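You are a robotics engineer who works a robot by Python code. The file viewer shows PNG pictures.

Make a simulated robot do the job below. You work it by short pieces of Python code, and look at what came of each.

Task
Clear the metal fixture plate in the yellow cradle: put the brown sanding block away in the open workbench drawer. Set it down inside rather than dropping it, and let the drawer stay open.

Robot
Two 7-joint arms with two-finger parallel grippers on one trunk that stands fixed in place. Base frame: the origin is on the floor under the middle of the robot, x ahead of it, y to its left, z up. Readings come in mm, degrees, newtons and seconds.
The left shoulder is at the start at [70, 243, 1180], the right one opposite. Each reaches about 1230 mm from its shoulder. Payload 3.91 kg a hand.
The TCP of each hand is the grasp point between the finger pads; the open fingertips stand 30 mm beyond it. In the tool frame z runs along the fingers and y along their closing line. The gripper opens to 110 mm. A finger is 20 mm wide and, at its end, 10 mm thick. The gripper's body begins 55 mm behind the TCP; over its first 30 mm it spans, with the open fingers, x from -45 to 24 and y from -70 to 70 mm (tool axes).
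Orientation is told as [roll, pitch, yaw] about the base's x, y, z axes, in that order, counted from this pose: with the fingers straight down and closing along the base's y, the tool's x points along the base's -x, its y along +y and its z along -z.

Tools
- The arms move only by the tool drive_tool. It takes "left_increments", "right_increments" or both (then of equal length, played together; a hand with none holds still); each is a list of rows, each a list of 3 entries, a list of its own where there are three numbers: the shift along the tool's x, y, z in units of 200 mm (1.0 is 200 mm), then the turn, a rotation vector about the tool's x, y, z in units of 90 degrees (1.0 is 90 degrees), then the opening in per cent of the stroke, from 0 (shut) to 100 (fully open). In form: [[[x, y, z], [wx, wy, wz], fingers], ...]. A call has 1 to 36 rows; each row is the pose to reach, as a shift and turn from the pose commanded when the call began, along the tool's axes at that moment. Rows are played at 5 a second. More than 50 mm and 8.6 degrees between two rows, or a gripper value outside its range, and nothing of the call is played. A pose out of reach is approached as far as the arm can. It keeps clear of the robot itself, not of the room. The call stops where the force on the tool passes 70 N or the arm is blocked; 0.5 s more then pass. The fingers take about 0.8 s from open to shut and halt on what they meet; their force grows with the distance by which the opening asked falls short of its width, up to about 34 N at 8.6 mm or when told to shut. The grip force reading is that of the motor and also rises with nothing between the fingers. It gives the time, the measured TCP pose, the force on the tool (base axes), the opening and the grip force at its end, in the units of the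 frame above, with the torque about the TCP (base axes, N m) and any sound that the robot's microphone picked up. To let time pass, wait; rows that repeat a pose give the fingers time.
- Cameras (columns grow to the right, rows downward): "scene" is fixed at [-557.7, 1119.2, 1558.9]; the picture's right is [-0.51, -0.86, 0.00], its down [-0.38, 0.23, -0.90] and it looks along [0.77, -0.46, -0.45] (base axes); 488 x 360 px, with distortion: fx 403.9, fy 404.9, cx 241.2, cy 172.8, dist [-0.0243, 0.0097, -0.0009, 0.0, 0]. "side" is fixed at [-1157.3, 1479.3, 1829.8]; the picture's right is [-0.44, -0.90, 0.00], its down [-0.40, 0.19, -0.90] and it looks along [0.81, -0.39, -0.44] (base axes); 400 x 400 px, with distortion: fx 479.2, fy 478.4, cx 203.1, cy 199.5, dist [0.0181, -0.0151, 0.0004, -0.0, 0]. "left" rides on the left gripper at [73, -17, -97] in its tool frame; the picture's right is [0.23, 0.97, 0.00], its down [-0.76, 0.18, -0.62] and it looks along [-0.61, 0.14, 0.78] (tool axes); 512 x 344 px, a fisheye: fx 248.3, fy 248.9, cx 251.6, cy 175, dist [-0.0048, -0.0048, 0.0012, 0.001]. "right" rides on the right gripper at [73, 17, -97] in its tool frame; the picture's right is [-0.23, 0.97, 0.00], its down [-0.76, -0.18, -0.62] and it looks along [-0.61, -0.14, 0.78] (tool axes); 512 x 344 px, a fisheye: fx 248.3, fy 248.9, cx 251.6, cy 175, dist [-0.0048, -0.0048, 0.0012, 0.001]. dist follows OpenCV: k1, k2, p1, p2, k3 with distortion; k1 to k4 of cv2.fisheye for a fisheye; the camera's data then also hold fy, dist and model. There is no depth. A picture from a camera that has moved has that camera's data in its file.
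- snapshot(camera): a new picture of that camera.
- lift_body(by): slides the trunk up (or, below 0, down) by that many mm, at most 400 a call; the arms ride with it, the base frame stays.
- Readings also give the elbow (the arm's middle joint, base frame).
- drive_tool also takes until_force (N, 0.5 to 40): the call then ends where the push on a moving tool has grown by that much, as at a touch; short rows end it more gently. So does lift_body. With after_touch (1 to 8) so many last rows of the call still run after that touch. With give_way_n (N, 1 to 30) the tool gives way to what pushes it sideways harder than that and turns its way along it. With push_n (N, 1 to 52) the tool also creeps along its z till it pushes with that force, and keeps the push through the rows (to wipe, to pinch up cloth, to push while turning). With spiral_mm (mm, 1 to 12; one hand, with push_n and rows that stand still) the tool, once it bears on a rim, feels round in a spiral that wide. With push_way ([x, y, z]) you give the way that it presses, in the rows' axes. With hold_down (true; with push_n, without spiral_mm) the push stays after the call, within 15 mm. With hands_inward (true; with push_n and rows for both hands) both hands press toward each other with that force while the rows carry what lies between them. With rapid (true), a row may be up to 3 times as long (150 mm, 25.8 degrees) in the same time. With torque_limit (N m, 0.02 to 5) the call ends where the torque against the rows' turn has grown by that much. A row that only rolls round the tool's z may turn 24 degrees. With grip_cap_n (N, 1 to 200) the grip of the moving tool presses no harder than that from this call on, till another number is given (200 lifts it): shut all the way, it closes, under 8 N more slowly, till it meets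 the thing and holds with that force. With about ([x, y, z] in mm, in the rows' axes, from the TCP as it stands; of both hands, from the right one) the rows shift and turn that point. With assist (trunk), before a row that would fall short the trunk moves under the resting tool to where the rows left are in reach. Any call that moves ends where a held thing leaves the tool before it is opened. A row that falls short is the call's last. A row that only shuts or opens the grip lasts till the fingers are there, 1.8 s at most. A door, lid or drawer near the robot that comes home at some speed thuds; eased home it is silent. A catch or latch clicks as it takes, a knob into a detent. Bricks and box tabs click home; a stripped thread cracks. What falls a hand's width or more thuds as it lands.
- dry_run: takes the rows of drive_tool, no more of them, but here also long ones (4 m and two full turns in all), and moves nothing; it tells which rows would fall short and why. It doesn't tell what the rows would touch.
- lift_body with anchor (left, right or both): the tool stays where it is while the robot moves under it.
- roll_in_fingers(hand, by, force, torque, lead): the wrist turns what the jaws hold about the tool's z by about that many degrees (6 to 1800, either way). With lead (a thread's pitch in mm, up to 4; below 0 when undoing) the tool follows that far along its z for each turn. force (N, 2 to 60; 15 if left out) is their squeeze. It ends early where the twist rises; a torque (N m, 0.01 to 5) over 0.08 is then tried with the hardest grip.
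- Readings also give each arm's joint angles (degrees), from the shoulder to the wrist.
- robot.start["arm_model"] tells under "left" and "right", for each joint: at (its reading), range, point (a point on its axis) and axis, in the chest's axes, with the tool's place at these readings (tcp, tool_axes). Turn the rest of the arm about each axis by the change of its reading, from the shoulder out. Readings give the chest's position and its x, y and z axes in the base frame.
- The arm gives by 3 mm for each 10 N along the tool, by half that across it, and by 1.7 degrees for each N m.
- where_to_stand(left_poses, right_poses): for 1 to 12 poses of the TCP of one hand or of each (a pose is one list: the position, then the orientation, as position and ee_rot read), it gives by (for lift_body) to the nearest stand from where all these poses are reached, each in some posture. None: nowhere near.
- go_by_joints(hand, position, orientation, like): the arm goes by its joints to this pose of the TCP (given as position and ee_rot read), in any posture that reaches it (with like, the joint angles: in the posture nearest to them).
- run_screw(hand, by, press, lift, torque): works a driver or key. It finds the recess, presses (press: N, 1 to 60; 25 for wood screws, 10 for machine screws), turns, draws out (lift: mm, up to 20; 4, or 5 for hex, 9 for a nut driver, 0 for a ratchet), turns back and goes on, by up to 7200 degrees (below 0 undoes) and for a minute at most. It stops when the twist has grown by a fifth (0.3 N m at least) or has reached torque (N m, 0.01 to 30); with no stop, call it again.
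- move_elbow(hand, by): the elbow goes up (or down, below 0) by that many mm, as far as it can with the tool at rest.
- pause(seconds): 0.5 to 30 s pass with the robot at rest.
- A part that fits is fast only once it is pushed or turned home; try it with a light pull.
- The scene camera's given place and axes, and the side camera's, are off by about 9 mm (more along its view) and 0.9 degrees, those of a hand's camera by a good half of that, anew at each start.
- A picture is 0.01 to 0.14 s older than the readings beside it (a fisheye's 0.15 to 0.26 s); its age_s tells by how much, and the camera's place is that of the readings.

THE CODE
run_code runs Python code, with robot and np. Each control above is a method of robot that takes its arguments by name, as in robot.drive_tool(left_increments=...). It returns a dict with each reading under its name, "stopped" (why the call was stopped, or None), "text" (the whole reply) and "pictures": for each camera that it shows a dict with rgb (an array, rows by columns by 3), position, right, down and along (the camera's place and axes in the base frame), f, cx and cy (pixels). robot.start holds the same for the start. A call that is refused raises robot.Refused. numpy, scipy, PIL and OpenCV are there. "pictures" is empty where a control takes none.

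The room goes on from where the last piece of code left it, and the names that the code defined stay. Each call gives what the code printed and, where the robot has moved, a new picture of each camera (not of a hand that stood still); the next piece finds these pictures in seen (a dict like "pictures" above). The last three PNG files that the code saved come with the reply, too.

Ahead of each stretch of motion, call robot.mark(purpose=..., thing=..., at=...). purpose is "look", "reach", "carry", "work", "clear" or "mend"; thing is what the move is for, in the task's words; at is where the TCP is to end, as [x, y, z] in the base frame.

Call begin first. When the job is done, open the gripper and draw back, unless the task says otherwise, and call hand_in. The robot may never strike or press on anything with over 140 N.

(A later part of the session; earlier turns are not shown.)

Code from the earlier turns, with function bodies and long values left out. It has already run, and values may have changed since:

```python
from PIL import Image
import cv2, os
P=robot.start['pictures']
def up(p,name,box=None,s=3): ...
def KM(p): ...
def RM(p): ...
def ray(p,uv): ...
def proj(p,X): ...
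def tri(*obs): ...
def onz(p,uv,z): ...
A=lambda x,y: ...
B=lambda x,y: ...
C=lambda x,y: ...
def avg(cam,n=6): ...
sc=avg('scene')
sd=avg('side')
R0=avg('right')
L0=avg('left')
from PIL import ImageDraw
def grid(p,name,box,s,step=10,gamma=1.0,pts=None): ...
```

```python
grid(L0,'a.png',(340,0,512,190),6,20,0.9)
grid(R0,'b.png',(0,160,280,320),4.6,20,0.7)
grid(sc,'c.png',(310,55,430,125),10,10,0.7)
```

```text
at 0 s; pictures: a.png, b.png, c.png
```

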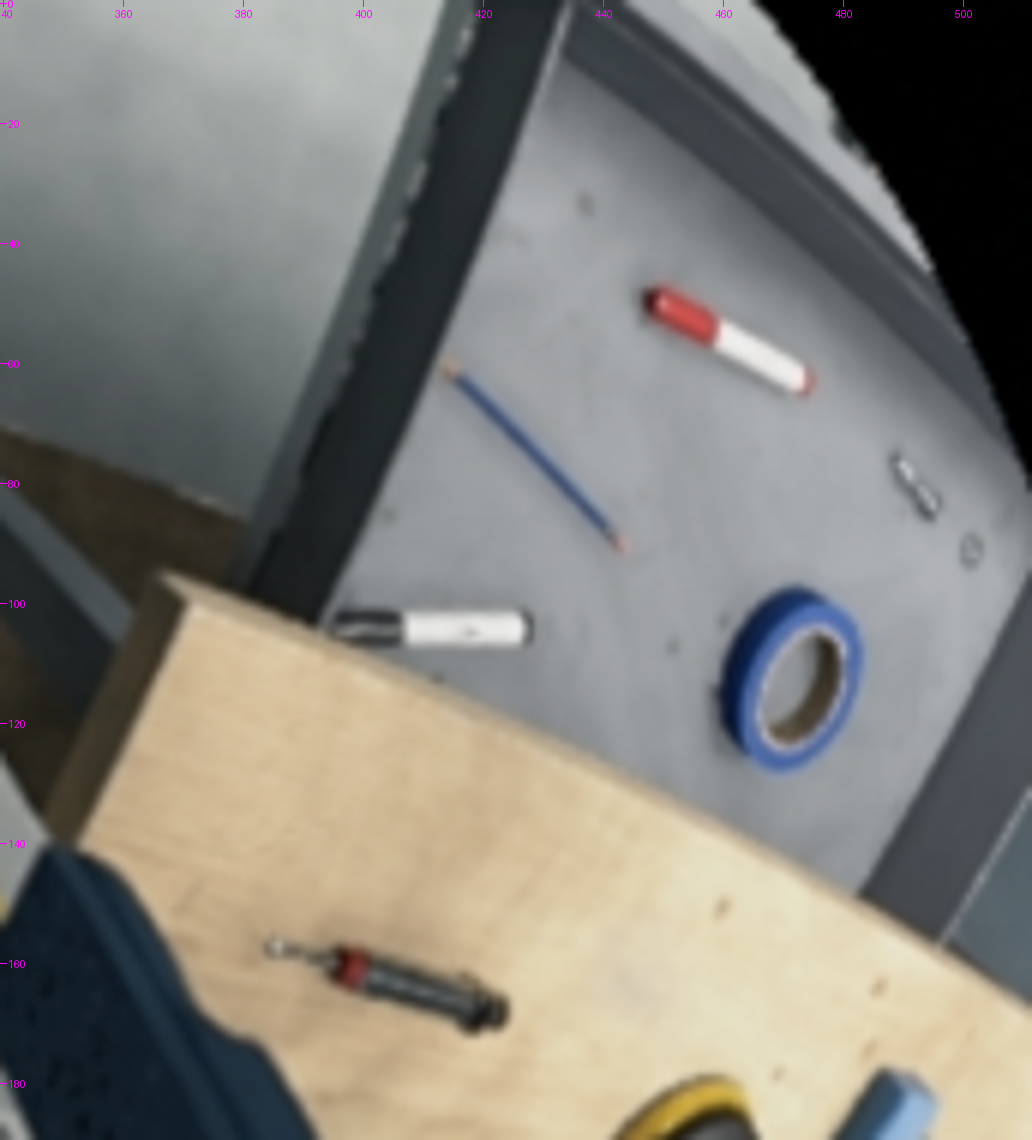

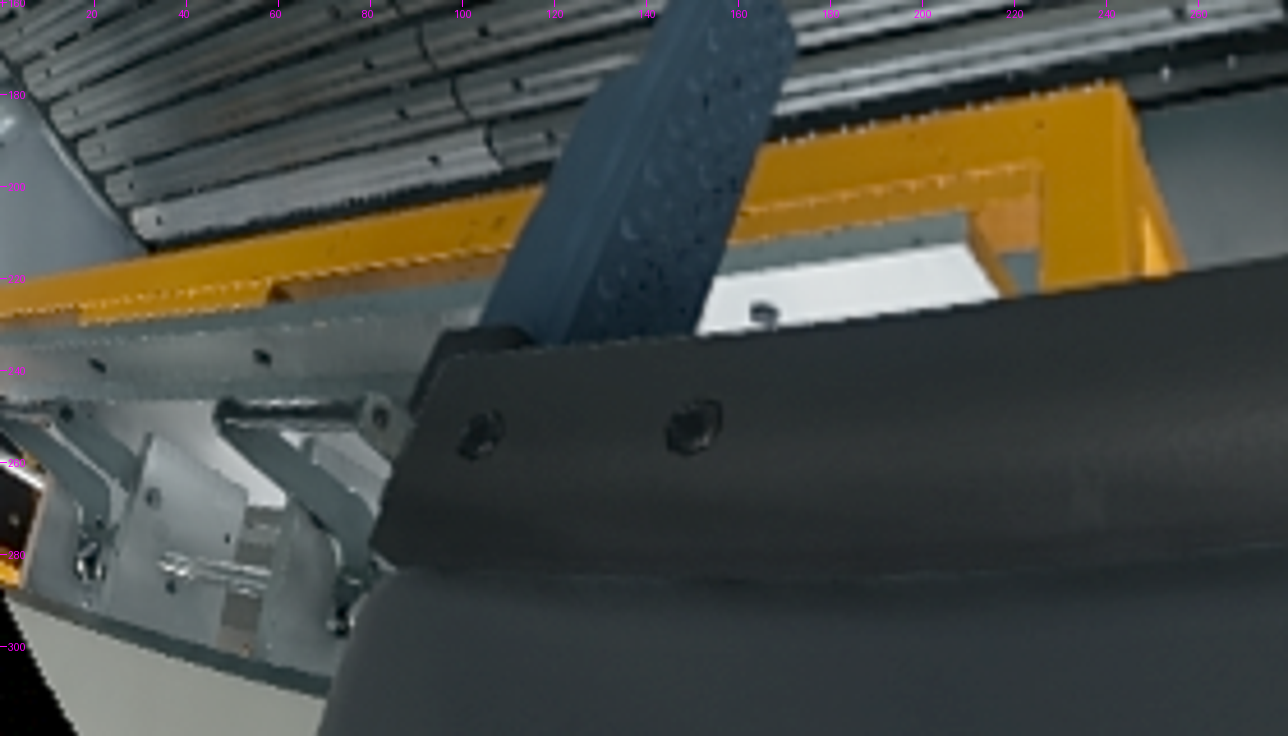

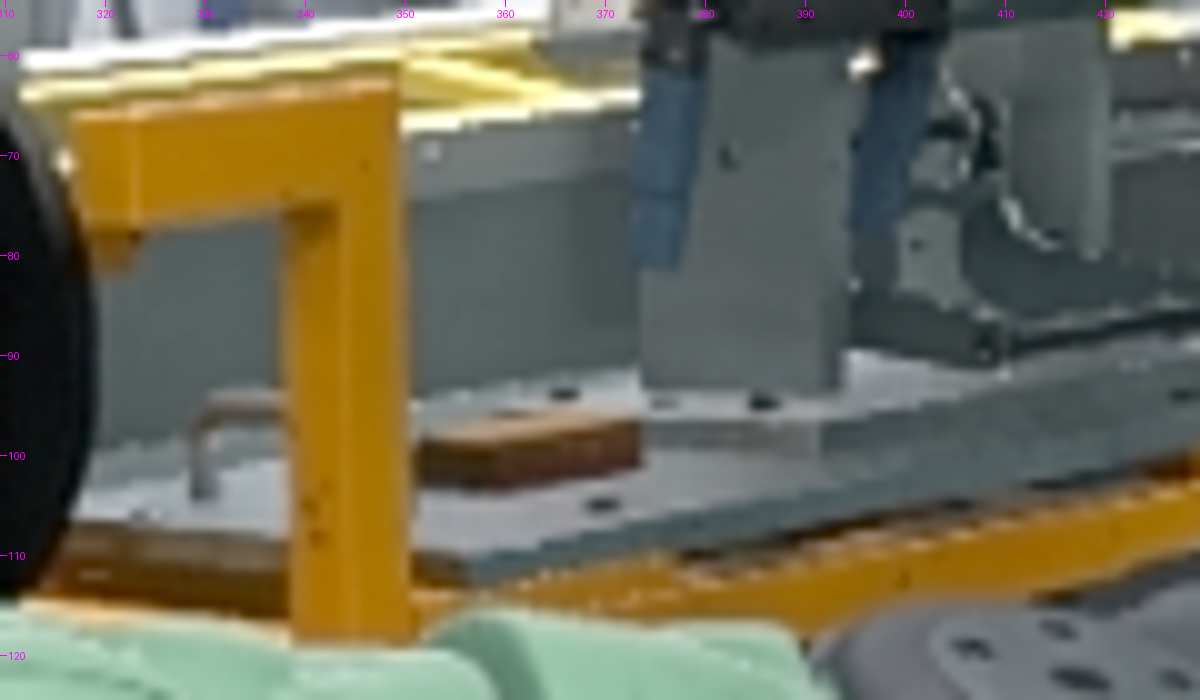

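```python
from scipy.optimize import least_squares
from scipy.spatial.transform import Rotation as Ro
def mk(cam,x0,y0,s): return lambda x,y:(cam,(x0+x/s-.5,y0+y/s-.5))
sa=mk('sc',180,0,4);sb=mk('sc',180,160,4);scc=mk('sc',310,55,10);sdw=mk('sc',0,120,4.5)
da=mk('sd',190,40,6);db=mk('sd',160,190,5);ddw=mk('sd',0,130,5)
rc=mk('R',240,0,4.5);rb=mk('R',0,160,4.6);lc=mk('L',0,0,4.2);la=mk('L',340,0,6);lf=mk('L',0,0,2.5)
pts={
'p1':[sb(189,752),db(302,727),rc(592,128),lc(1156,136)],
'p2':[sb(340,681),db(469,666),rc(430,141),lc(988,100)],
'p3':[sb(117,646),db(225,626),lc(1121,268)],
'p4':[rc(447,283),lc(959,235)],
'y1':[sb(308,594),db(436,583),rc(417,252),lc(937,197)],
'y2':[sb(509,507),db(667,505),rc(152,292),lc(685,163)],
'c1':[sb(441,476),db(590,470),rc(211,358),lc(714,236)],
'c2':[sb(311,527),db(442,515),rc(383,331)],
'conv':[sb(677,248),db(846,200),rc(82,240),lc(459,48)],
'blue':[sa(337,396),da(397,509),lc(780,542)],
'white':[sa(267,406),da(315,523),lc(1112,598)],
'bench':[sdw(843,298),ddw(968,313),la(190,602)],
'eraser':[sdw(476,637),ddw(668,583),la(622,545)],
'ptip':[sdw(718,597),ddw(864,557),la(443,362)],
'marker':[sdw(516,565),ddw(690,530),la(528,627)],
'grind':[sdw(672,250),ddw(817,272),la(276,946)],
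'platec':[scc(468,558),da(892,555),rb(966,243)],
'screw':[scc(602,504),da(976,533),rb(764,316)],
'boxscrew':[rc(995,483),lc(800,311)],
'framec':[rb(1118,86),lc(70,420)],
}
known=[((522,-147,1438.6),[sa(864,79),da(1053,129)]),
((313.9,720.7,1244.4),[sa(98,489),da(136,628)]),
((608,377.5,1466.4),[sa(327,50),da(394,130)]),
((608,437.5,1246.4),[sa(261,338),da(308,448)]),((608,317.5,1246.4),[sa(382,324),da(451,430)]),
((522,-87,1218.6),[sa(784,326),da(952,427)]),((522,-207,1218.6),[sa(871,310),da(1073,408)])]
cams0={'sc':sc,'sd':sd,'R':R0,'L':L0}
def adj(p,v):
    q=dict(p);M=Ro.from_rotvec(np.radians(v[3:])).as_matrix()
    q['position']=p['position']+v[:3]
    for k in('right','down','along'):q[k]=M@p[k]
    return q
names=list(pts)
X0=np.array([tri(*[(cams0[c],uv) for c,uv in pts[n]])[0] for n in names])
def res(x):
    cs={c:adj(cams0[c],x[6*i:6*i+6]) for i,c in enumerate(cams0)};X=x[24:].reshape(-1,3);r=[]
    for i,c in enumerate(cams0):
        s=(7,.6) if i<2 else (3.5,.35)
        r+=list(x[6*i:6*i+3]/s[0])+list(x[6*i+3:6*i+6]/s[1])
    for n,Xi in zip(names,X):
        for c,uv in pts[n]: r+=list((proj(cs[c],Xi)[0]-uv)/.6)
        if n in('p1','p2','p3','p4'): r.append((Xi[2]-7)/4)
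    for Xi,o in known:
        for c,uv in o: r+=list((proj(cs[c],Xi)[0]-uv)/.8)
    return np.array(r)
s=least_squares(res,np.r_[np.zeros(24),X0.ravel()],loss='soft_l1')
print(s.cost,s.x[:24].reshape(4,6).round(2))
cams={c:adj(cams0[c],s.x[6*i:6*i+6]) for i,c in enumerate(cams0)}
for n,Xi in zip(names,s.x[24:].reshape(-1,3)):
    print(n,Xi.round(),[np.linalg.norm(proj(cams[c],Xi)[0]-uv).round(1) for c,uv in pts[n]])
for Xi,o in known: print([ (proj(cams[c],Xi)[0]-uv).round(1) for c,uv in o])
T=lambda *o:tri(*[(cams[c],uv) for c,uv in o])
Z=lambda o,z:onz(cams[o[0]],o[1],z)
print('blockRtop',T(scc(640,420),da(1008,484)))
print('frametop',T(scc(400,85),da(857,318)))
```

```text
17.10686204608573 [[ -1.44  -2.83   6.04  -0.73  -0.49   1.08]
 [  5.27 -10.89  -3.14  -0.02  -0.17  -0.  ]
 [  0.58   1.37   2.94   0.25  -0.22   0.3 ]
 [  5.02   2.79  -2.09  -0.22  -0.04   0.18]]
p1 [641. 502.   7.] [np.float64(0.2), np.float64(0.2), np.float64(0.2), np.float64(0.0)]
p2 [645. 287.   7.] [np.float64(0.2), np.float64(0.1), np.float64(0.3), np.float64(0.2)]
p3 [827. 505.   8.] [np.float64(0.4), np.float64(0.1), np.float64(0.4)]
p4 [828. 288.   6.] [np.float64(0.3), np.float64(0.2)]
y1 [782. 250.  14.] [np.float64(0.2), np.float64(0.1), np.float64(0.2), np.float64(0.3)]
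y2 [783. -82.  18.] [np.float64(0.2), np.float64(0.1), np.float64(0.5), np.float64(0.6)]
c1 [875. -28.  28.] [np.float64(0.2), np.float64(0.1), np.float64(0.4), np.float64(0.5)]
c2 [873. 190.  31.] [np.float64(0.1), np.float64(0.2), np.float64(0.1)]
conv [ 603. -141.  527.] [np.float64(0.2), np.float64(0.3), np.float64(0.2), np.float64(0.2)]
blue [ 659.  325. 1170.] [np.float64(0.3), np.float64(0.3), np.float64(0.1)]
white [ 656.  400. 1170.] [np.float64(0.5), np.float64(0.1), np.float64(0.1)]
bench [648. 649. 897.] [np.float64(0.1), np.float64(0.3), np.float64(0.1)]
eraser [554. 977. 751.] [np.float64(0.2), np.float64(0.1), np.float64(0.1)]
ptip [517. 813. 753.] [np.float64(0.7), np.float64(0.2), np.float64(0.8)]
marker [619. 933. 757.] [np.float64(0.3), np.float64(0.3), np.float64(0.1)]
grind [765. 750. 913.] [np.float64(0.2), np.float64(0.3), np.float64(0.1)]
platec [ 800. -298.  999.] [np.float64(0.3), np.float64(0.8), np.float64(0.1)]
screw [ 832. -421.  999.] [np.float64(0.2), np.float64(0.3), np.float64(0.1)]
boxscrew [671. 283. 959.] [np.float64(0.0), np.float64(0.0)]
framec [ 788. -226.  921.] [np.float64(0.1), np.float64(0.1)]
[array([ 0.1, -0.5]), array([ 0., -0.])]
[array([1.1, 0.2]), array([0.9, 0.3])]
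[array([0.4, 1.1]), array([-0.3, -0.2])]
[array([-0.1, -0.2]), array([-0.2, -0.2])]
[array([-0.6, -0.5]), array([-0.5, -0.5])]
[array([-0.5, -0.3]), array([-0.2, -0.1])]
[array([-0.5,  0.5]), array([-0.5,  0. ])]
blockRtop (array([ 938.6, -557.5,  999.4]), [0.3, 0.3])
frametop (array([ 838.6, -255.4, 1217.8]), [0.6, 0.6])
at 0 s; pictures: none, as the robot has not moved
```

```python
def onpl(o,p0,n):
    a,d=ray(cams[o[0]],o[1]) if isinstance(o[0],str) else ray(*o); n=np.array(n,float)
    return (a+d*((np.array(p0)-a)@n)/(d@n)).round(1)
# frame post's edge in plane y=-226
for o in [scc(340,205),scc(350,640),da(822,380),da(826,600)]: print('post',onpl(o,(0,-226,0),(0,1,0)))
for t in (8,11):
    n=np.array([np.sin(np.radians(t)),0,np.cos(np.radians(t))]);p0=np.array([800,-298,999.])
    print('tilt',t)
    for nm,o in [('near',scc(492,492)),('right',scc(642,466)),('left',scc(415,482)),('near',da(912,524)),('right',da(1008,509)),('left',da(884,517)),('handle',scc(203,497)),('handle',da(765,524)),('sub',scc(820,458)),('upr',scc(843,388)),('upl',scc(642,388))]:
        print(nm,onpl(o,p0,n))
print('drawer')
print('front top right',T(sdw(893,590),ddw(1022,538)))
for nm,o in [('ftl',ddw(197,748)),('ftr',ddw(1022,538)),('ftr',sdw(893,590))]: print(nm,[Z(o,z) for z in (830,850)])
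for nm,o in [('corner',la(560,62)),('left',la(862,895)),('left2',la(1028,575)),('red1',la(648,300)),('red2',la(812,383)),('bolt',la(915,485)),('washer',la(970,550)),('blk',la(335,628)),('blk2',la(528,627)),('scb',sdw(672,425)),('scb',sdw(800,600))]: print(nm,Z(o,748))
print('tape',T(sdw(196,685),ddw(451,605),la(802,688)))
print('bench edge',Z(la(1028,1030),897),Z(sdw(0,510),897))
grid(sd,'a.png',(295,85,395,150),12,10,0.7)
```

```text
post [ 838.5 -226.  1166.2]
post [ 798.7 -226.   967.9]
post [ 840.2 -226.  1164.7]
post [ 800.5 -226.   971.2]
tilt 8
near [ 917.  -431.   982.6]
right [ 915.4 -538.   982.8]
left [ 969.1 -427.7  975.2]
near [ 918.5 -423.2  982.3]
right [ 913.7 -538.3  983. ]
left [ 964.2 -428.2  975.9]
handle [1019.  -325.2  968.2]
handle [1015.4 -324.6  968.7]
sub [ 863.4 -613.9  990.1]
upr [1017.1 -810.6  968.5]
upl [1107.1 -743.2  955.8]
tilt 11
near [ 948.5 -464.   970.1]
right [ 946.3 -572.8  970.6]
left [1016.7 -475.7  956.9]
near [ 948.4 -450.5  970.2]
right [ 942.4 -566.1  971.3]
left [1006.8 -466.4  958.8]
handle [1083.2 -383.8  944. ]
handle [1072.9 -372.2  945.9]
sub [ 879.6 -633.7  983.5]
upr [1080.6 -888.2  944.5]
upl [1203.7 -851.   920.5]
drawer
front top right (array([336., 747., 851.]), [0.2, 0.2])
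ftl [array([ 360.8, 1382. ,  830. ]), array([ 330.4, 1383.8,  850. ])]
ftr [array([367.8, 731.3, 830. ]), array([337.3, 746.1, 850. ])]
ftr [array([362.6, 736.2, 830. ]), array([337.5, 746.6, 850. ])]
corner [350.1 820.5 748. ]
left [ 662. 1377.  748.]
left2 [ 397.6 1369.5  748. ]
red1 [430.1 925.1 748. ]
red2 [ 407.3 1067.8  748. ]
bolt [ 411.2 1198.5  748. ]
washer [ 416.7 1287.   748. ]
blk [665.3 823.8 748. ]
blk2 [620.  941.9 748. ]
scb [769.5 763.8 748. ]
scb [487.4 758.5 748. ]
tape (array([ 565.3, 1156.7,  770.3]), [0.5, 1.4, 1.6])
bench edge [ 648.9 1439.2  897. ] [ 634.8 1242.6  897. ]
at 0 s; pictures: a.png
```

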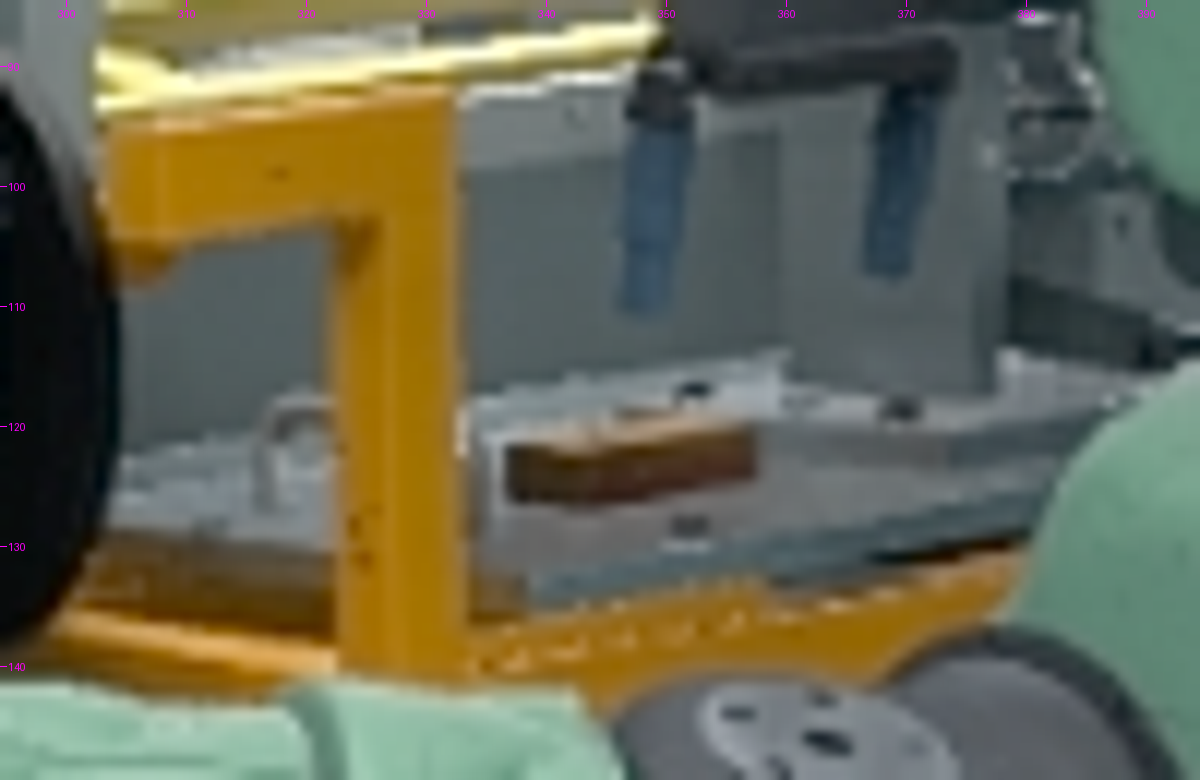

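```python
de=mk('sd',295,85,12)
t=np.radians(11);npl=np.array([np.sin(t),0,np.cos(t)]);p0=np.array([800,-298,999.])
print('sub top corner',onpl(scc(820,422),(0,-633.7,0),(0,1,0)),T(scc(820,422),de(950,434)),onpl(de(950,466),p0,npl))
for h in (16,20):
  for nm,o in [('upr',scc(843,388)),('upr',de(998,393)),('upl',scc(642,388)),('upl',de(793,385)),('screw',scc(763,403)),('screw',de(900,412)),('screw2',scc(565,395)),('screw2',de(692,390))]:
    print(h,nm,onpl(o,p0+h*npl,npl))
print(T(scc(763,403),de(900,412)),T(scc(565,395),de(692,390)),T(scc(843,388),de(998,393)))
print('white part hole',T(sa(773,77),da(1022,52)))
R00=np.diag([-1.,1,-1])
def rpy2R(e): return Ro.from_euler('xyz',e,degrees=True).as_matrix()@R00
def R2rpy(R): return Ro.from_matrix(R@R00.T).as_euler('xyz',degrees=True)
def rot(ax,a): return Ro.from_euler(ax,a,degrees=True).as_matrix()
Rpick=rot('y',11)@rot('x',20)@rot('z',-90)@R00
print(Rpick.round(2),R2rpy(Rpick))
def pose(p,R): return [float(x) for x in list(p)+list(R2rpy(R))]
for kw in [dict(right_poses=[pose((982,-545,1000),Rpick)]),
           dict(left_poses=[pose((982,-500,1000),rot('y',11)@rot('x',-35)@rot('z',-90)@R00)]),
           dict(right_poses=[pose((450,850,790),rot('x',40)@rot('z',-90)@R00)]),
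           dict(left_poses=[pose((490,990,785),rot('x',35)@rot('z',90)@R00)])]:
    try: print(robot.where_to_stand(**kw)['text'])
    except Exception as e: print('ERR',e)
```

```text
sub top corner [ 883.6 -633.7 1002.2] (array([ 863.5, -609.6, 1009.7]), [0.3, 0.3]) [ 891.3 -641.9  981.2]
16 upr [ 992.  -779.9  978. ]
16 upr [ 978.6 -757.   980.6]
16 upl [1108.5 -744.8  955.3]
16 upl [1094.4 -730.1  958.1]
16 screw [ 987.9 -709.9  978.8]
16 screw [ 971.1 -684.1  982. ]
16 screw2 [1129.4 -703.5  951.3]
16 screw2 [1127.5 -691.8  951.6]
20 upr [ 969.9 -752.9  986.4]
20 upr [ 958.5 -736.   988.6]
20 upl [1084.7 -718.2  964. ]
20 upl [1073.2 -709.4  966.3]
20 screw [ 965.8 -683.8  987.1]
20 screw [ 951.1 -663.8  990. ]
20 screw2 [1105.3 -677.5  960. ]
20 screw2 [1106.  -671.4  959.9]
(array([ 927.7, -639.5, 1000.5]), [1.1, 1.1]) (array([1058.4, -626.7,  977.6]), [0.5, 0.5]) (array([ 936.7, -712.8,  998.1]), [0.8, 0.8])
white part hole (array([1162.7, -709.5, 1370. ]), [0.5, 0.5])
[[ 0.07  0.98 -0.18]
 [ 0.94  0.    0.34]
 [ 0.34 -0.19 -0.92]] [-11.68709738  19.61731635 -93.972744  ]
by: None
by: None
by: None
by: 0.0
at 0 s; pictures: scene, side
```

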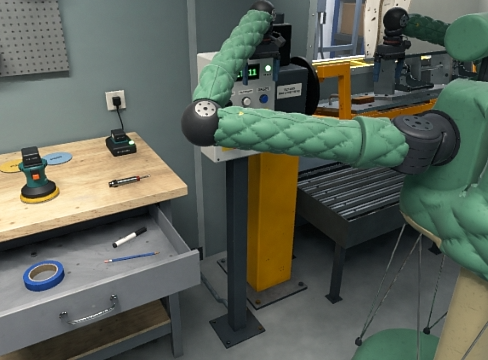

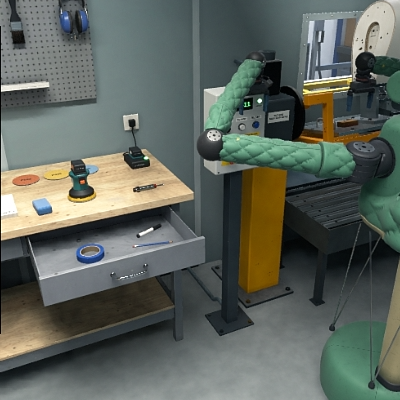

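```python
for lean,y in [(15,-545),(10,-548),(0,-550),(0,-515),(-15,-485),(-30,-475)]:
    R=rot('y',11)@rot('x',lean)@rot('z',-90)@R00
    p=np.array([982,y,1000.]);w=p-190*R[:,2]
    print(lean,np.hypot(w[0]-70,w[1]+243).round(),np.linalg.norm(w-[70,-243,1180]).round(),robot.where_to_stand(right_poses=[pose(p,R)])['text'])
st=robot.start
def rows_from(p0,R0_,poses):
    out=[]
    for p,R,g in poses:
        out.append([[float(v) for v in R0_.T@(np.array(p)-p0)/200],[float(v) for v in Ro.from_matrix(R0_.T@R).as_rotvec(degrees=True)/90],float(g)])
    return out
pr=np.array(st['right_position']);Rr=rpy2R(st['right_ee_rot'])
for lean,y in [(20,-545),(0,-550),(-25,-478)]:
    R=rot('y',11)@rot('x',lean)@rot('z',-90)@R00
    r=robot.dry_run(right_increments=rows_from(pr,Rr,[((900,-500,1150),R,100),((982,y,1000),R,100)]))
    print(r)
```

```text
15 1010.0 1010.0 by: None
10 1006.0 1006.0 by: None
0 997.0 997.0 by: None
0 986.0 987.0 by: 0.0
-15 966.0 966.0 by: 0.0
-30 953.0 953.0 by: 0.0
{'stopped': None, 'text': 'every row is in reach', 'every row is in reach': '', 'pictures': {}}
{'stopped': None, 'text': 'every row is in reach', 'every row is in reach': '', 'pictures': {}}
{'stopped': None, 'text': 'every row is in reach', 'every row is in reach': '', 'pictures': {}}
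at 0 s; pictures: scene, side
```

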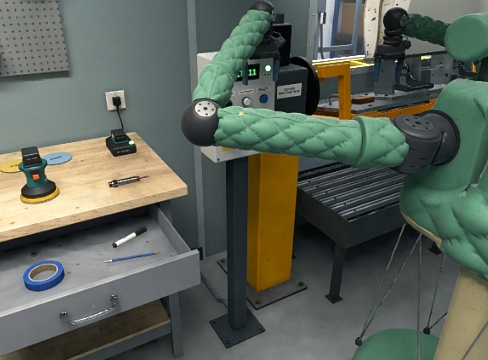

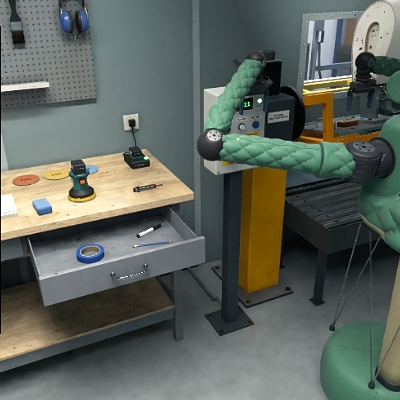

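```python
from scipy.interpolate import CubicSpline
from scipy.spatial.transform import Slerp
from scipy.special import comb
def bez(ctrl,u):
    c=np.array(ctrl,float);n=len(c)-1;u=np.asarray(u)[:,None]
    return sum(comb(n,i)*u**i*(1-u)**(n-i)*c[i] for i in range(n+1))
def ease(n,a=.25):
    t=np.linspace(0,1,1001);v=np.minimum(1,np.minimum(t,1-t)/a);v=np.sin(v*np.pi/2);s=np.cumsum(v);s=(s-s[0])/(s[-1]-s[0])
    return np.interp(np.arange(1,n+1)/n,t,s)
def path(ctrl,Rs,gs,n,rt=None):
    u=np.linspace(0,1,500);c=bez(ctrl,u);L=np.r_[0,np.cumsum(np.linalg.norm(np.diff(c,axis=0),axis=1))]
    s=ease(n);ps=bez(ctrl,np.interp(s*L[-1],L,u))
    rt=np.linspace(0,1,len(Rs)) if rt is None else rt
    Rm=Slerp(rt,Ro.from_matrix(np.array(Rs)))(np.clip(s,0,1)).as_matrix()
    g=np.interp(s,np.linspace(0,1,len(gs)),gs)
    return list(zip(ps,Rm,g))
def steps(p,R,ps):
    pp=[p]+[x[0] for x in ps];RR=[R]+[x[1] for x in ps]
    return max(np.linalg.norm(a-b) for a,b in zip(pp,pp[1:])).round(1),max(np.degrees(Ro.from_matrix(a.T@b).magnitude()) for a,b in zip(RR,RR[1:])).round(1)
cmd={'right':(pr,Rr),'left':(np.array(st['left_position']),rpy2R(st['left_ee_rot']))}
def go(dry=False,left=None,right=None,**kw):
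    a={}
    for h,ps in(('left',left),('right',right)):
        if ps is not None: a[h+'_increments']=rows_from(*cmd[h],ps);print(h,'steps',steps(*cmd[h],ps))
    if dry:
        r=robot.dry_run(**a);print(r['text']);return r
    r=robot.drive_tool(**a,**kw);print(r['text'])
    for h,ps in(('left',left),('right',right)):
        if ps is not None:
            cmd[h]=(np.array(ps[-1][0],float),ps[-1][1]) if not r['stopped'] else (np.array(r[h+'_position']),rpy2R(r[h+'_ee_rot']))
    return r
Rh=rot('y',6)@rot('x',7)@rot('z',-90)@R00
ph=np.array([905,-520,1165.])
ps=path([pr,(560,-400,1250),(720,-510,1230),ph],[Rr,Rh],[100,100],20)
r=go(True,right=ps)
if 'every row' in r['text']:
    robot.mark(purpose='reach',thing='brown sanding block',at=ph.tolist())
    r=go(right=ps)
```

```text
right steps (np.float64(36.3), np.float64(5.5))
every row is in reach
right steps (np.float64(36.3), np.float64(5.5))
clock: 5.3
left_position: [608.8, 377.6, 1276.0]
left_ee_rot: [0.0, 0.1, 0.1]
left_ft_force: [-0.1, 0.6, 0.6]
left_moment: [-0.02, -0.04, 0.02]
left_width: 109.8
left_gripper_force: 0.0
left_joint angles: [102.3, 65.9, -69.8, 115.7, 109.4, -115.3, 55.1]
left_elbow: [313.9, 721.1, 1245.6]
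right_position: [903.0, -522.5, 1165.7]
right_ee_rot: [-6.2, 7.0, -90.9]
right_ft_force: [0.2, -0.1, -0.6]
right_moment: [-0.01, -0.06, -0.02]
right_width: 110.2
right_gripper_force: 0.1
right_joint angles: [100.8, 51.0, -87.5, 65.9, -79.5, 106.1, -72.1]
right_elbow: [432.0, -634.7, 1250.6]
right joints allow a turn about the tool's z of: [240.0, -100.0]
trunk travel left (down, up): [-625.0, 315.0]
chest position: [11.5, 0.2, 1178.8]
chest axes: [[1.0, 0.0001, -0.0091], [-0.0001, 1.0, 0.0001], [0.0091, -0.0001, 1.0]]
at 5 s; pictures: scene, right, side
```

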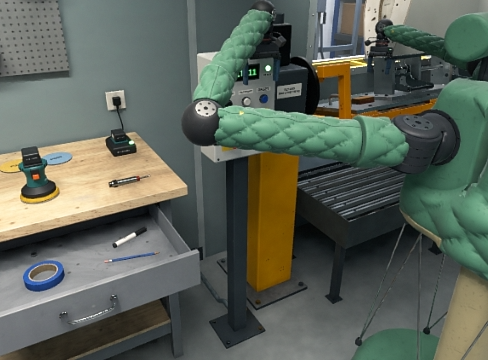

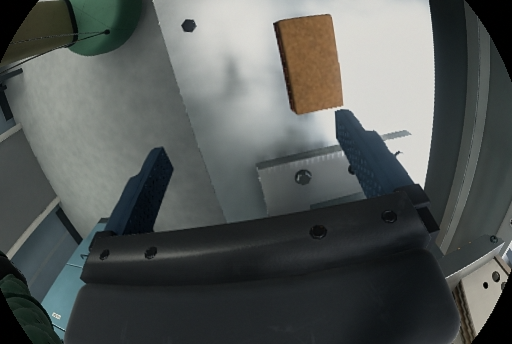

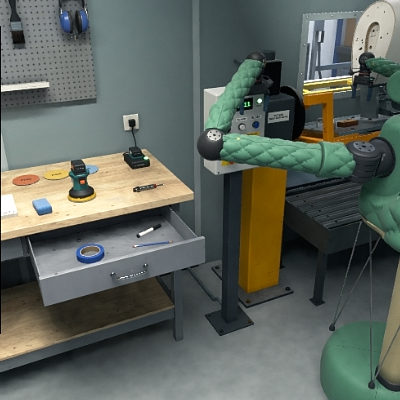

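```python
r1=r
R1=avg('right',4);sc1=avg('scene',4);sd1=avg('side',4)
grid(R1,'a.png',(160,0,420,220),5,20,0.8)
grid(R1,'b.png',(255,0,365,125),9,10,0.7)
grid(sc1,'c.png',(310,5,450,125),8,10,0.7)
print({k:R1[k] for k in('position','right','down','along')})
```

```text
{'position': array([ 932. , -463.6, 1269.3]), 'right': array([ 0.9651, -0.2256, -0.133 ]), 'down': array([-0.1202, -0.8325,  0.5409]), 'along': array([-0.2328, -0.5061, -0.8305])}
at 5 s; pictures: a.png, b.png, c.png
```

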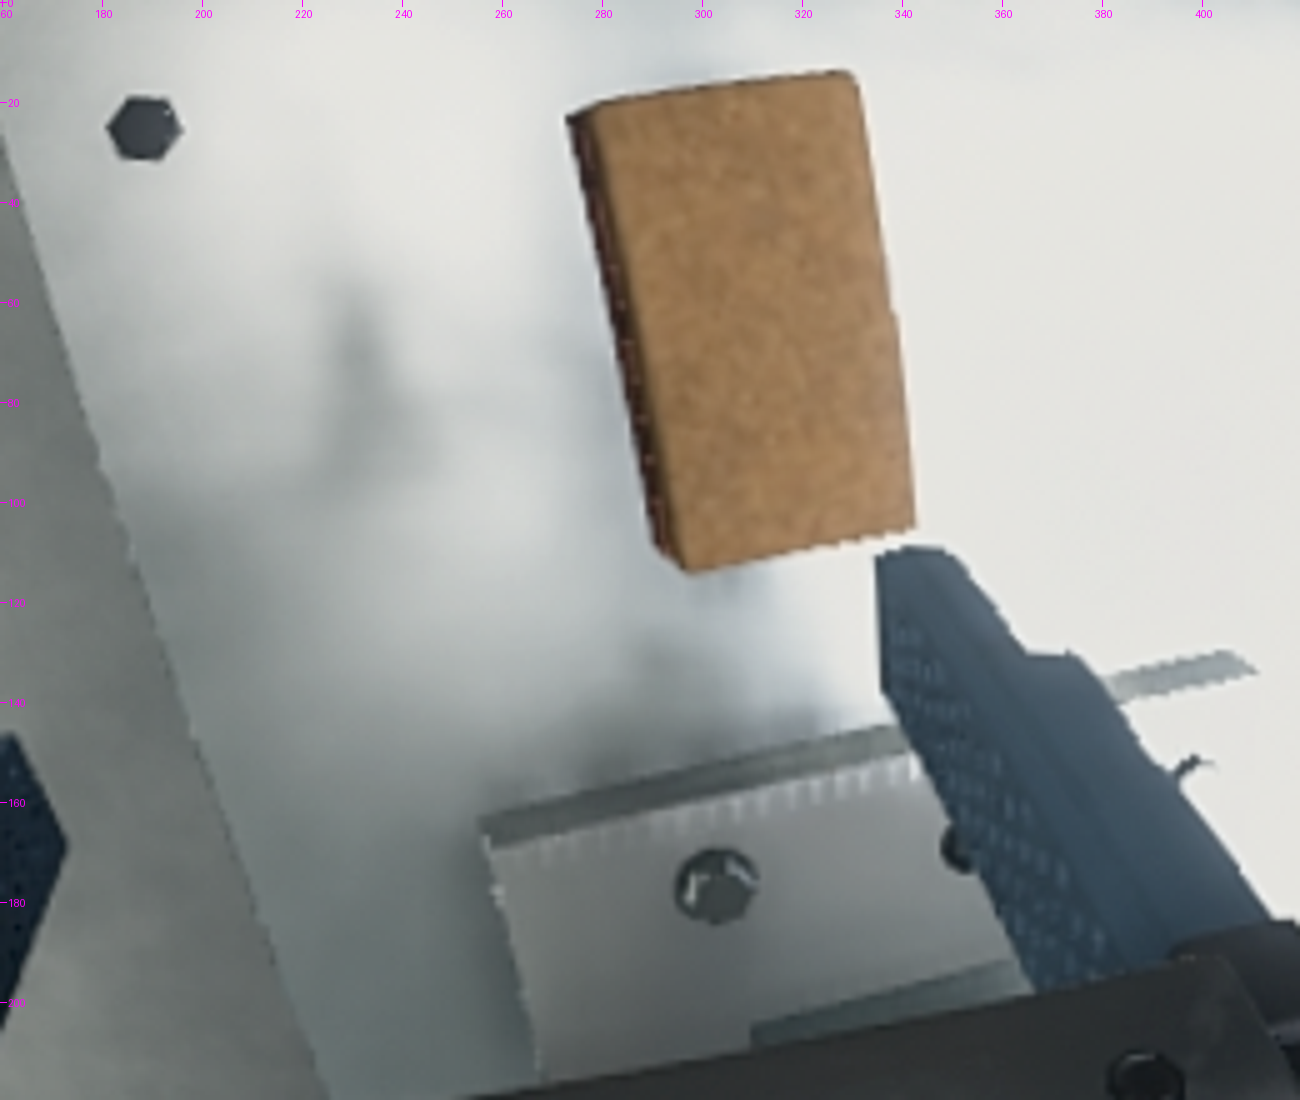

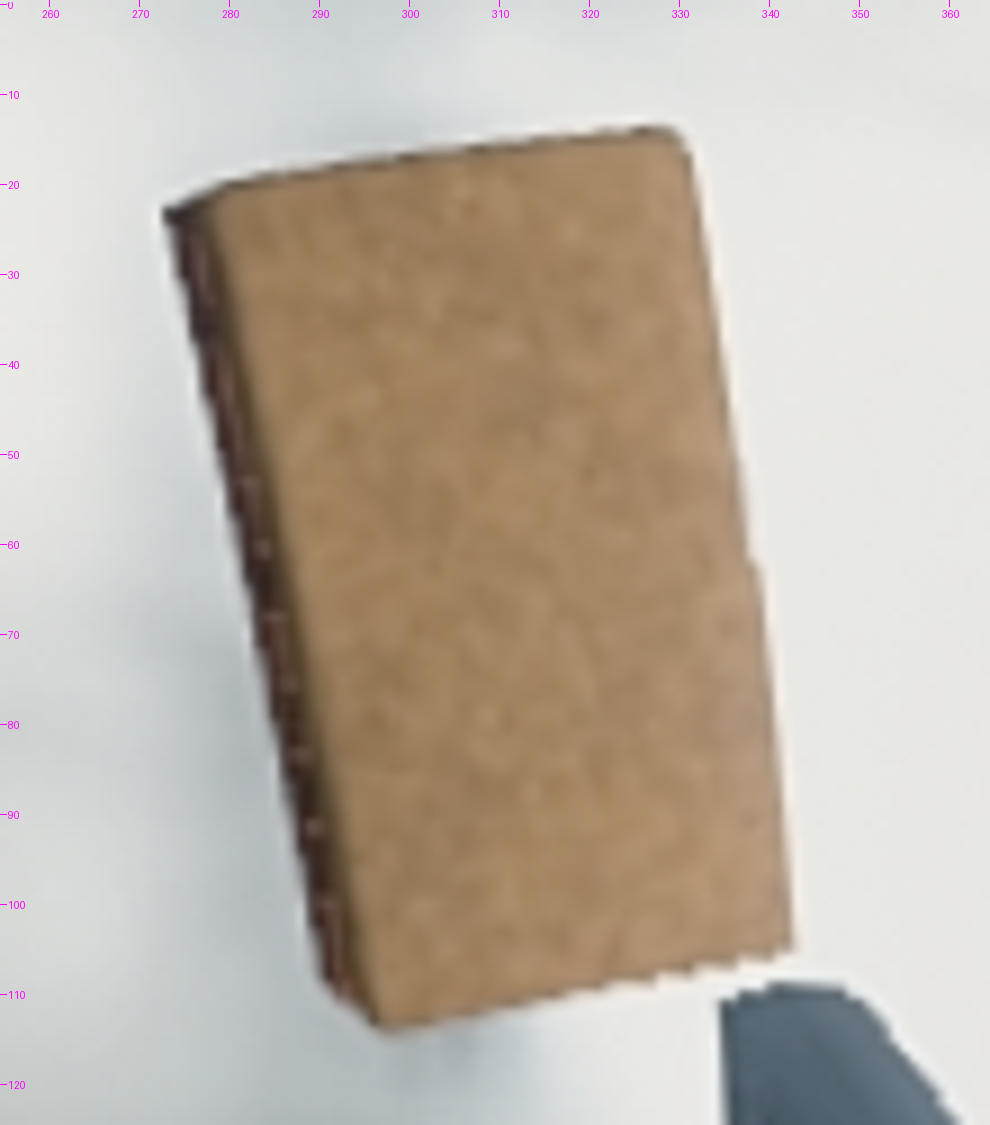

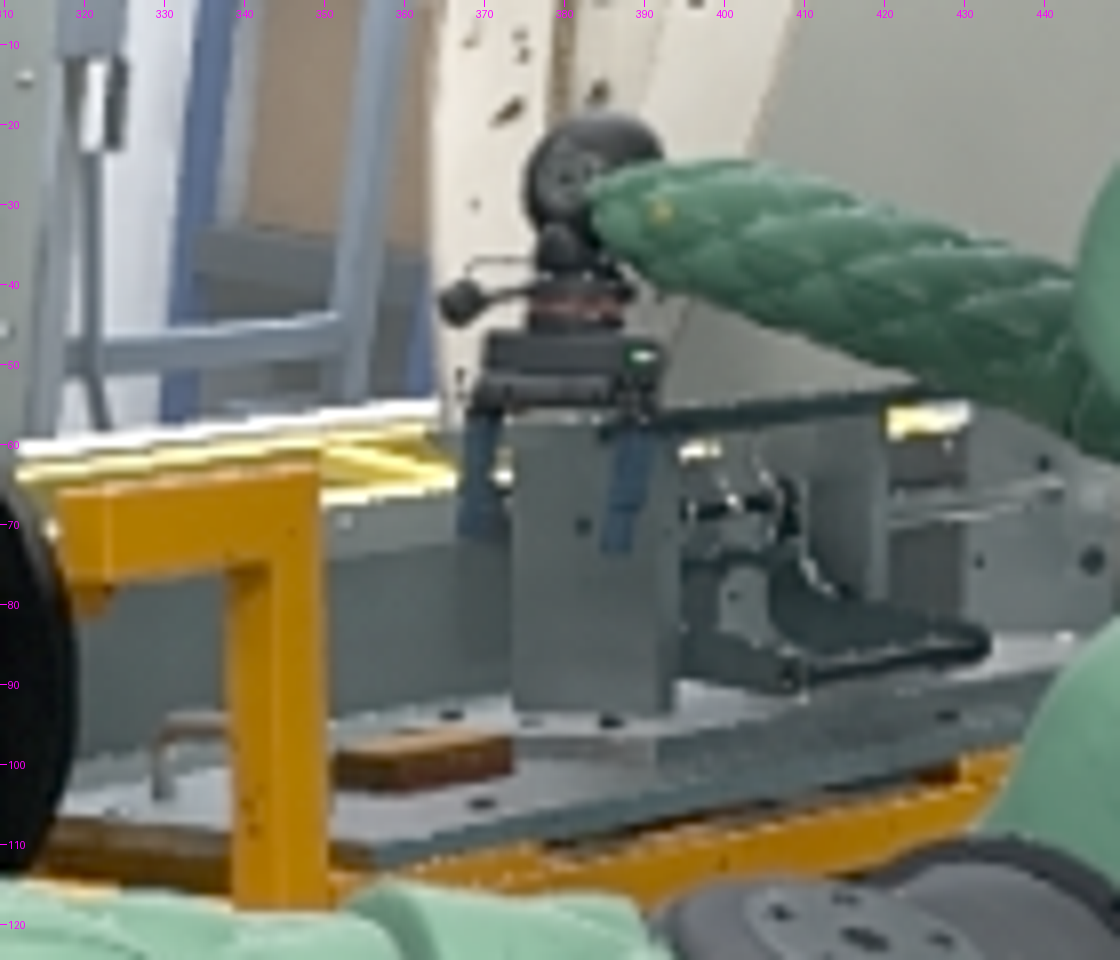

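```python
# carry the hand cameras' mount correction along
def mount(p0_,p1_):
    return RM(p0_)@(p1_['position']-p0_['position']), RM(p1_)@RM(p0_).T
mR=mount(R0,cams['R']);mL=mount(L0,cams['L'])
def fix(p,m):
    q=dict(p);q['position']=p['position']+RM(p).T@m[0];M=m[1]@RM(p);q['right'],q['down'],q['along']=M;return q
cams['R1']=fix(R1,mR);cams['R1raw']=R1
for c in('R1','R1raw'):
    ea=mk(c,160,0,5);eb=mk(c,255,0,9)
    print(c)
    for nm,o in [('screw',(ea(145,128),scc(602,504),da(976,533),rb(764,316))),('subtop',(ea(487,850),scc(820,422),de(950,434))),('subbot',(ea(478,820),scc(820,458),de(950,466))),
     ('sscrew',(ea(718,890),scc(763,403),de(900,412))),('near bot',(eb(163,208),scc(492,492),de(578,508))),('right bot',(eb(325,990),scc(642,466),de(757,478))),
     ('right top',(eb(378,1037),scc(640,420),de(755,427))),('left top',(eb(688,125),de(505,447))),('upright',(ea(750,1025),scc(822,392),de(975,397)))]:
        X,e=T(*o);print(nm,X,e,'h',((X-p0)@npl).round(1))
    for h in (28,30):
        cs=np.array([onpl(o,p0+h*npl,npl) for o in (eb(208,183),eb(688,123),eb(795,952),eb(378,1038))])
        print(cs,cs.mean(0),np.linalg.norm(cs-np.roll(cs,-1,0),axis=1))
    print('edge',onpl(ea(0,120),p0,npl),onpl(ea(328,1095),p0,npl))
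# check the finger tips in the picture
Rt=rpy2R(r1['right_ee_rot']);pt=np.array(r1['right_position'])
tips=np.array([pt+Rt@np.array([x,y,30]) for x in(-10,10) for y in(-55,55)])
print(proj(R1,tips).round(1),proj(cams['R1'],tips).round(1))
grid(R1,'a.png',(100,90,420,250),4,20,0.7,pts=proj(R1,tips))
```

```text
R1
screw [ 835.4 -426.8  996.5] [4.6, 2.3, 0.1, 3.1] h 4.3
subtop [ 871.  -618.8 1006.9] [1.4, 0.3, 1.3] h 21.3
subbot [ 866.9 -618.7  990.3] [2.0, 1.7, 1.5] h 4.2
sscrew [ 927.8 -641.6 1000.8] [3.0, 1.7, 2.0] h 26.2
near bot [ 927.2 -445.9  977. ] [7.2, 3.0, 4.4] h 2.7
right bot [ 926.3 -554.5  978.1] [5.3, 2.8, 2.6] h 3.6
right top [ 932.6 -554.2 1002.1] [4.9, 2.6, 2.4] h 28.3
left top [ 989.  -448.4  989.6] [2.8, 2.8] h 26.8
upright [ 930.8 -690.8 1000.3] [0.7, 1.4, 1.0] h 26.2
[[ 928.8 -450.3 1002.5]
 [ 986.7 -450.2  991.2]
 [ 985.6 -557.5  991.5]
 [ 929.3 -558.2 1002.4]] [ 957.6  -504.05  996.9 ] [ 58.99245714 107.30605761  57.34971665 107.90120481]
[[ 928.9 -450.4 1004.5]
 [ 986.3 -450.3  993.3]
 [ 985.2 -556.8  993.6]
 [ 929.3 -557.5 1004.4]] [ 957.425 -503.75   998.95 ] [ 58.4825615  106.50610311  56.9380365  107.10079365]
edge [ 800.1 -416.5  999. ] [ 800.3 -704.8  998.9]
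R1raw
screw [ 833.8 -425.1  997.5] [4.4, 2.3, 0.3, 2.5] h 5.0
subtop [ 867.8 -614.9 1008.1] [0.9, 0.3, 0.8] h 21.9
subbot [ 863.8 -614.8  991.5] [1.4, 1.6, 1.3] h 4.8
sscrew [ 923.9 -637.  1002.3] [2.6, 1.8, 1.6] h 26.9
near bot [ 924.6 -443.8  978. ] [7.7, 3.3, 4.5] h 3.2
right bot [ 923.  -551.1  979.5] [5.4, 3.0, 2.4] h 4.3
right top [ 929.2 -550.9 1003.4] [5.0, 2.8, 2.2] h 29.0
left top [ 985.8 -446.5  990.5] [3.5, 3.5] h 27.1
upright [ 926.4 -685.5 1001.9] [0.1, 1.5, 1.4] h 27.0
[[ 926.  -448.6 1003. ]
 [ 983.  -448.8  991.9]
 [ 981.3 -554.6  992.3]
 [ 925.9 -555.2 1003.1]] [ 954.05  -501.8    997.575] [ 58.07107714 105.81441301  56.44608047 106.60009381]
[[ 926.  -448.7 1005.1]
 [ 982.7 -448.9  994.1]
 [ 980.9 -553.9  994.4]
 [ 925.9 -554.5 1005.1]] [ 953.875 -501.5    999.675] [ 57.75751033 105.01585595  56.03436446 105.80004726]
edge [ 798.4 -414.4  999.3] [ 797.6 -699.4  999.5]
[[173.3 167.6]
 [341.1 135.4]
 [161.2 142.7]
 [339.7 105.9]] [[170.5 163.9]
 [335.9 132.1]
 [158.6 139.3]
 [334.3 102.8]]
at 5 s; pictures: a.png
```

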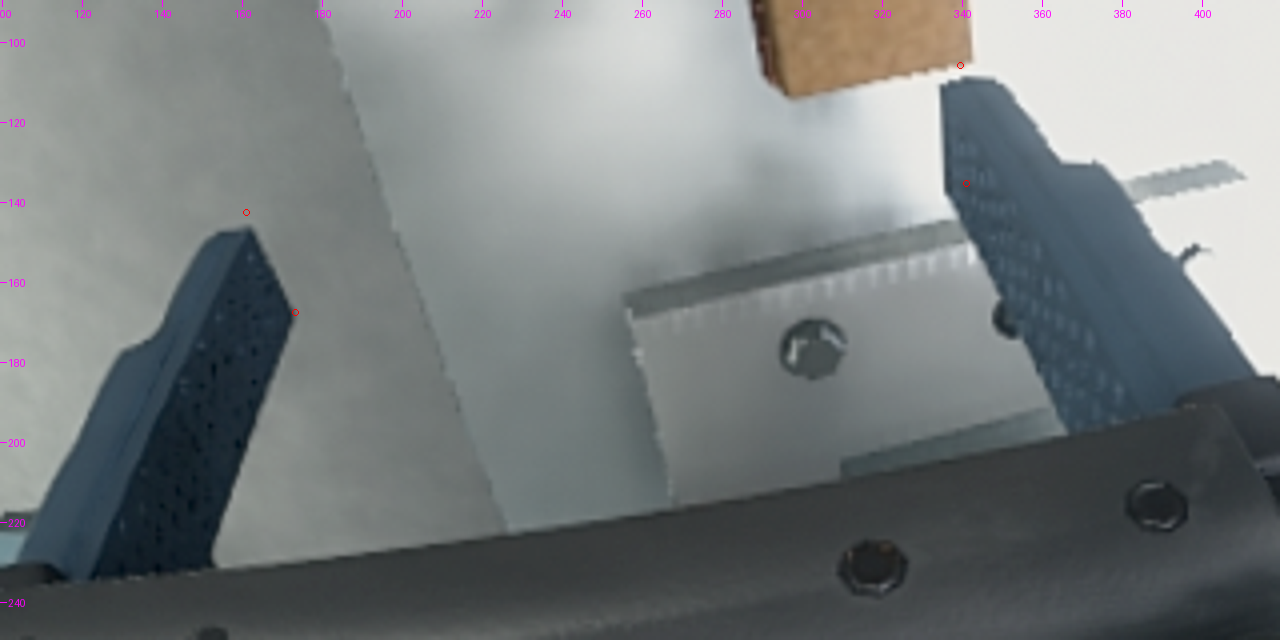

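```python
grid(R1,'a.png',(412,224,512,344),8,10,0.7)
grid(sc1,'b.png',(340,0,430,70),10,10,1.2)
for y in(-650,-690,-730):
    X=[onpl(('sc',uv),(0,y,0),(0,1,0)) for uv in [(373,18.5),(384.3,16),(364,30),(365,55),(374.5,10)]]
    print(y,np.array(X).round().tolist(),proj(cams['R1'],X).round().tolist())
```

```text
-650 [[1105.0, -650.0, 1377.0], [1029.0, -650.0, 1396.0], [1159.0, -650.0, 1313.0], [1127.0, -650.0, 1182.0], [1102.0, -650.0, 1420.0]] [[561.0, 482.0], [465.0, 559.0], [584.0, 371.0], [510.0, 264.0], [569.0, 544.0]]
-690 [[1142.0, -690.0, 1373.0], [1065.0, -690.0, 1392.0], [1198.0, -690.0, 1307.0], [1166.0, -690.0, 1173.0], [1140.0, -690.0, 1417.0]] [[556.0, 453.0], [483.0, 516.0], [574.0, 363.0], [512.0, 272.0], [563.0, 502.0]]
-730 [[1180.0, -730.0, 1369.0], [1101.0, -730.0, 1388.0], [1237.0, -730.0, 1301.0], [1204.0, -730.0, 1164.0], [1177.0, -730.0, 1414.0]] [[552.0, 434.0], [494.0, 487.0], [567.0, 357.0], [513.0, 277.0], [559.0, 475.0]]
at 5 s; pictures: a.png, b.png
```

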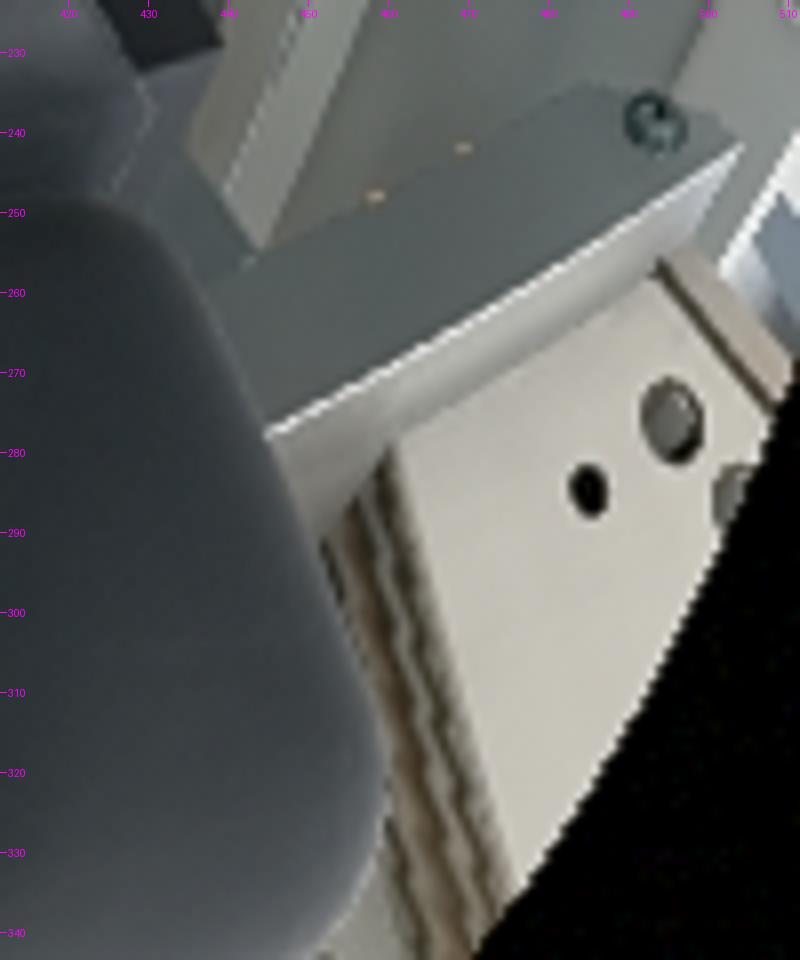

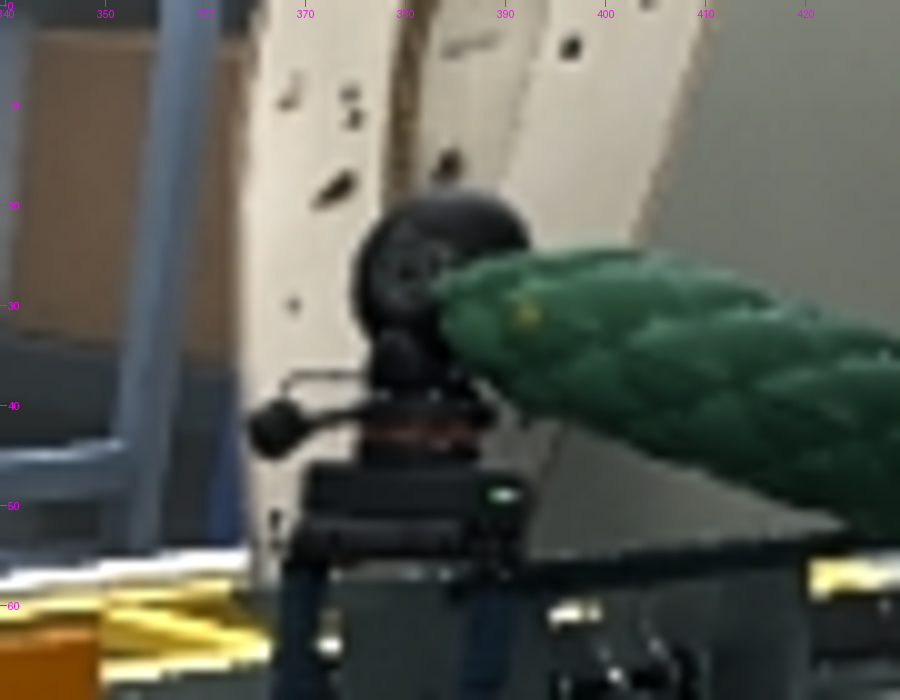

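```python
for h in(215,230): print([onpl(('R1',uv),p0+h*npl,npl) for uv in[(445,278),(504,241)]])
Rg=rot('y',11)@rot('x',16)@rot('z',-90)@R00
bc0=np.array([956,-503,997.2]);bc0=bc0-npl*((bc0-p0)@npl)
tip=bc0+10.5*npl+np.array([0,-28,0]);pg=tip-30*Rg[:,2]
print('tcp',pg,'wrist',pg-190*Rg[:,2])
cmd['right']=(np.array(r1['right_position']),rpy2R(r1['right_ee_rot']))
pa,Ra=cmd['right']
ps=path([pa,pa+[45,-8,-25],pg+90*npl,pg],[Ra,Rg,Rg],[100,85,85],13,rt=[0,.7,1])
r=go(True,right=ps)
capy=max(onpl(('R1',uv),p0+230*npl,npl)[1] for uv in[(445,278),(504,241)])
print(capy)
if 'every row' in r['text'] and capy<-655:
    robot.mark(purpose='reach',thing='brown sanding block',at=pg.round().tolist())
    r=go(right=ps)
```

```text
[array([1052. , -657.5, 1169. ]), array([1140.4, -653.2, 1151.9])]
[array([1029.4, -620.6, 1188.7]), array([1100.9, -617.1, 1174.8])]
tcp [ 958.1635024  -539.26912067 1008.33025494] wrist [ 993.01280431 -591.64021828 1187.61437106]
right steps (np.float64(17.0), np.float64(1.4))
every row is in reach
-617.1
at 5 s; pictures: scene, side
```

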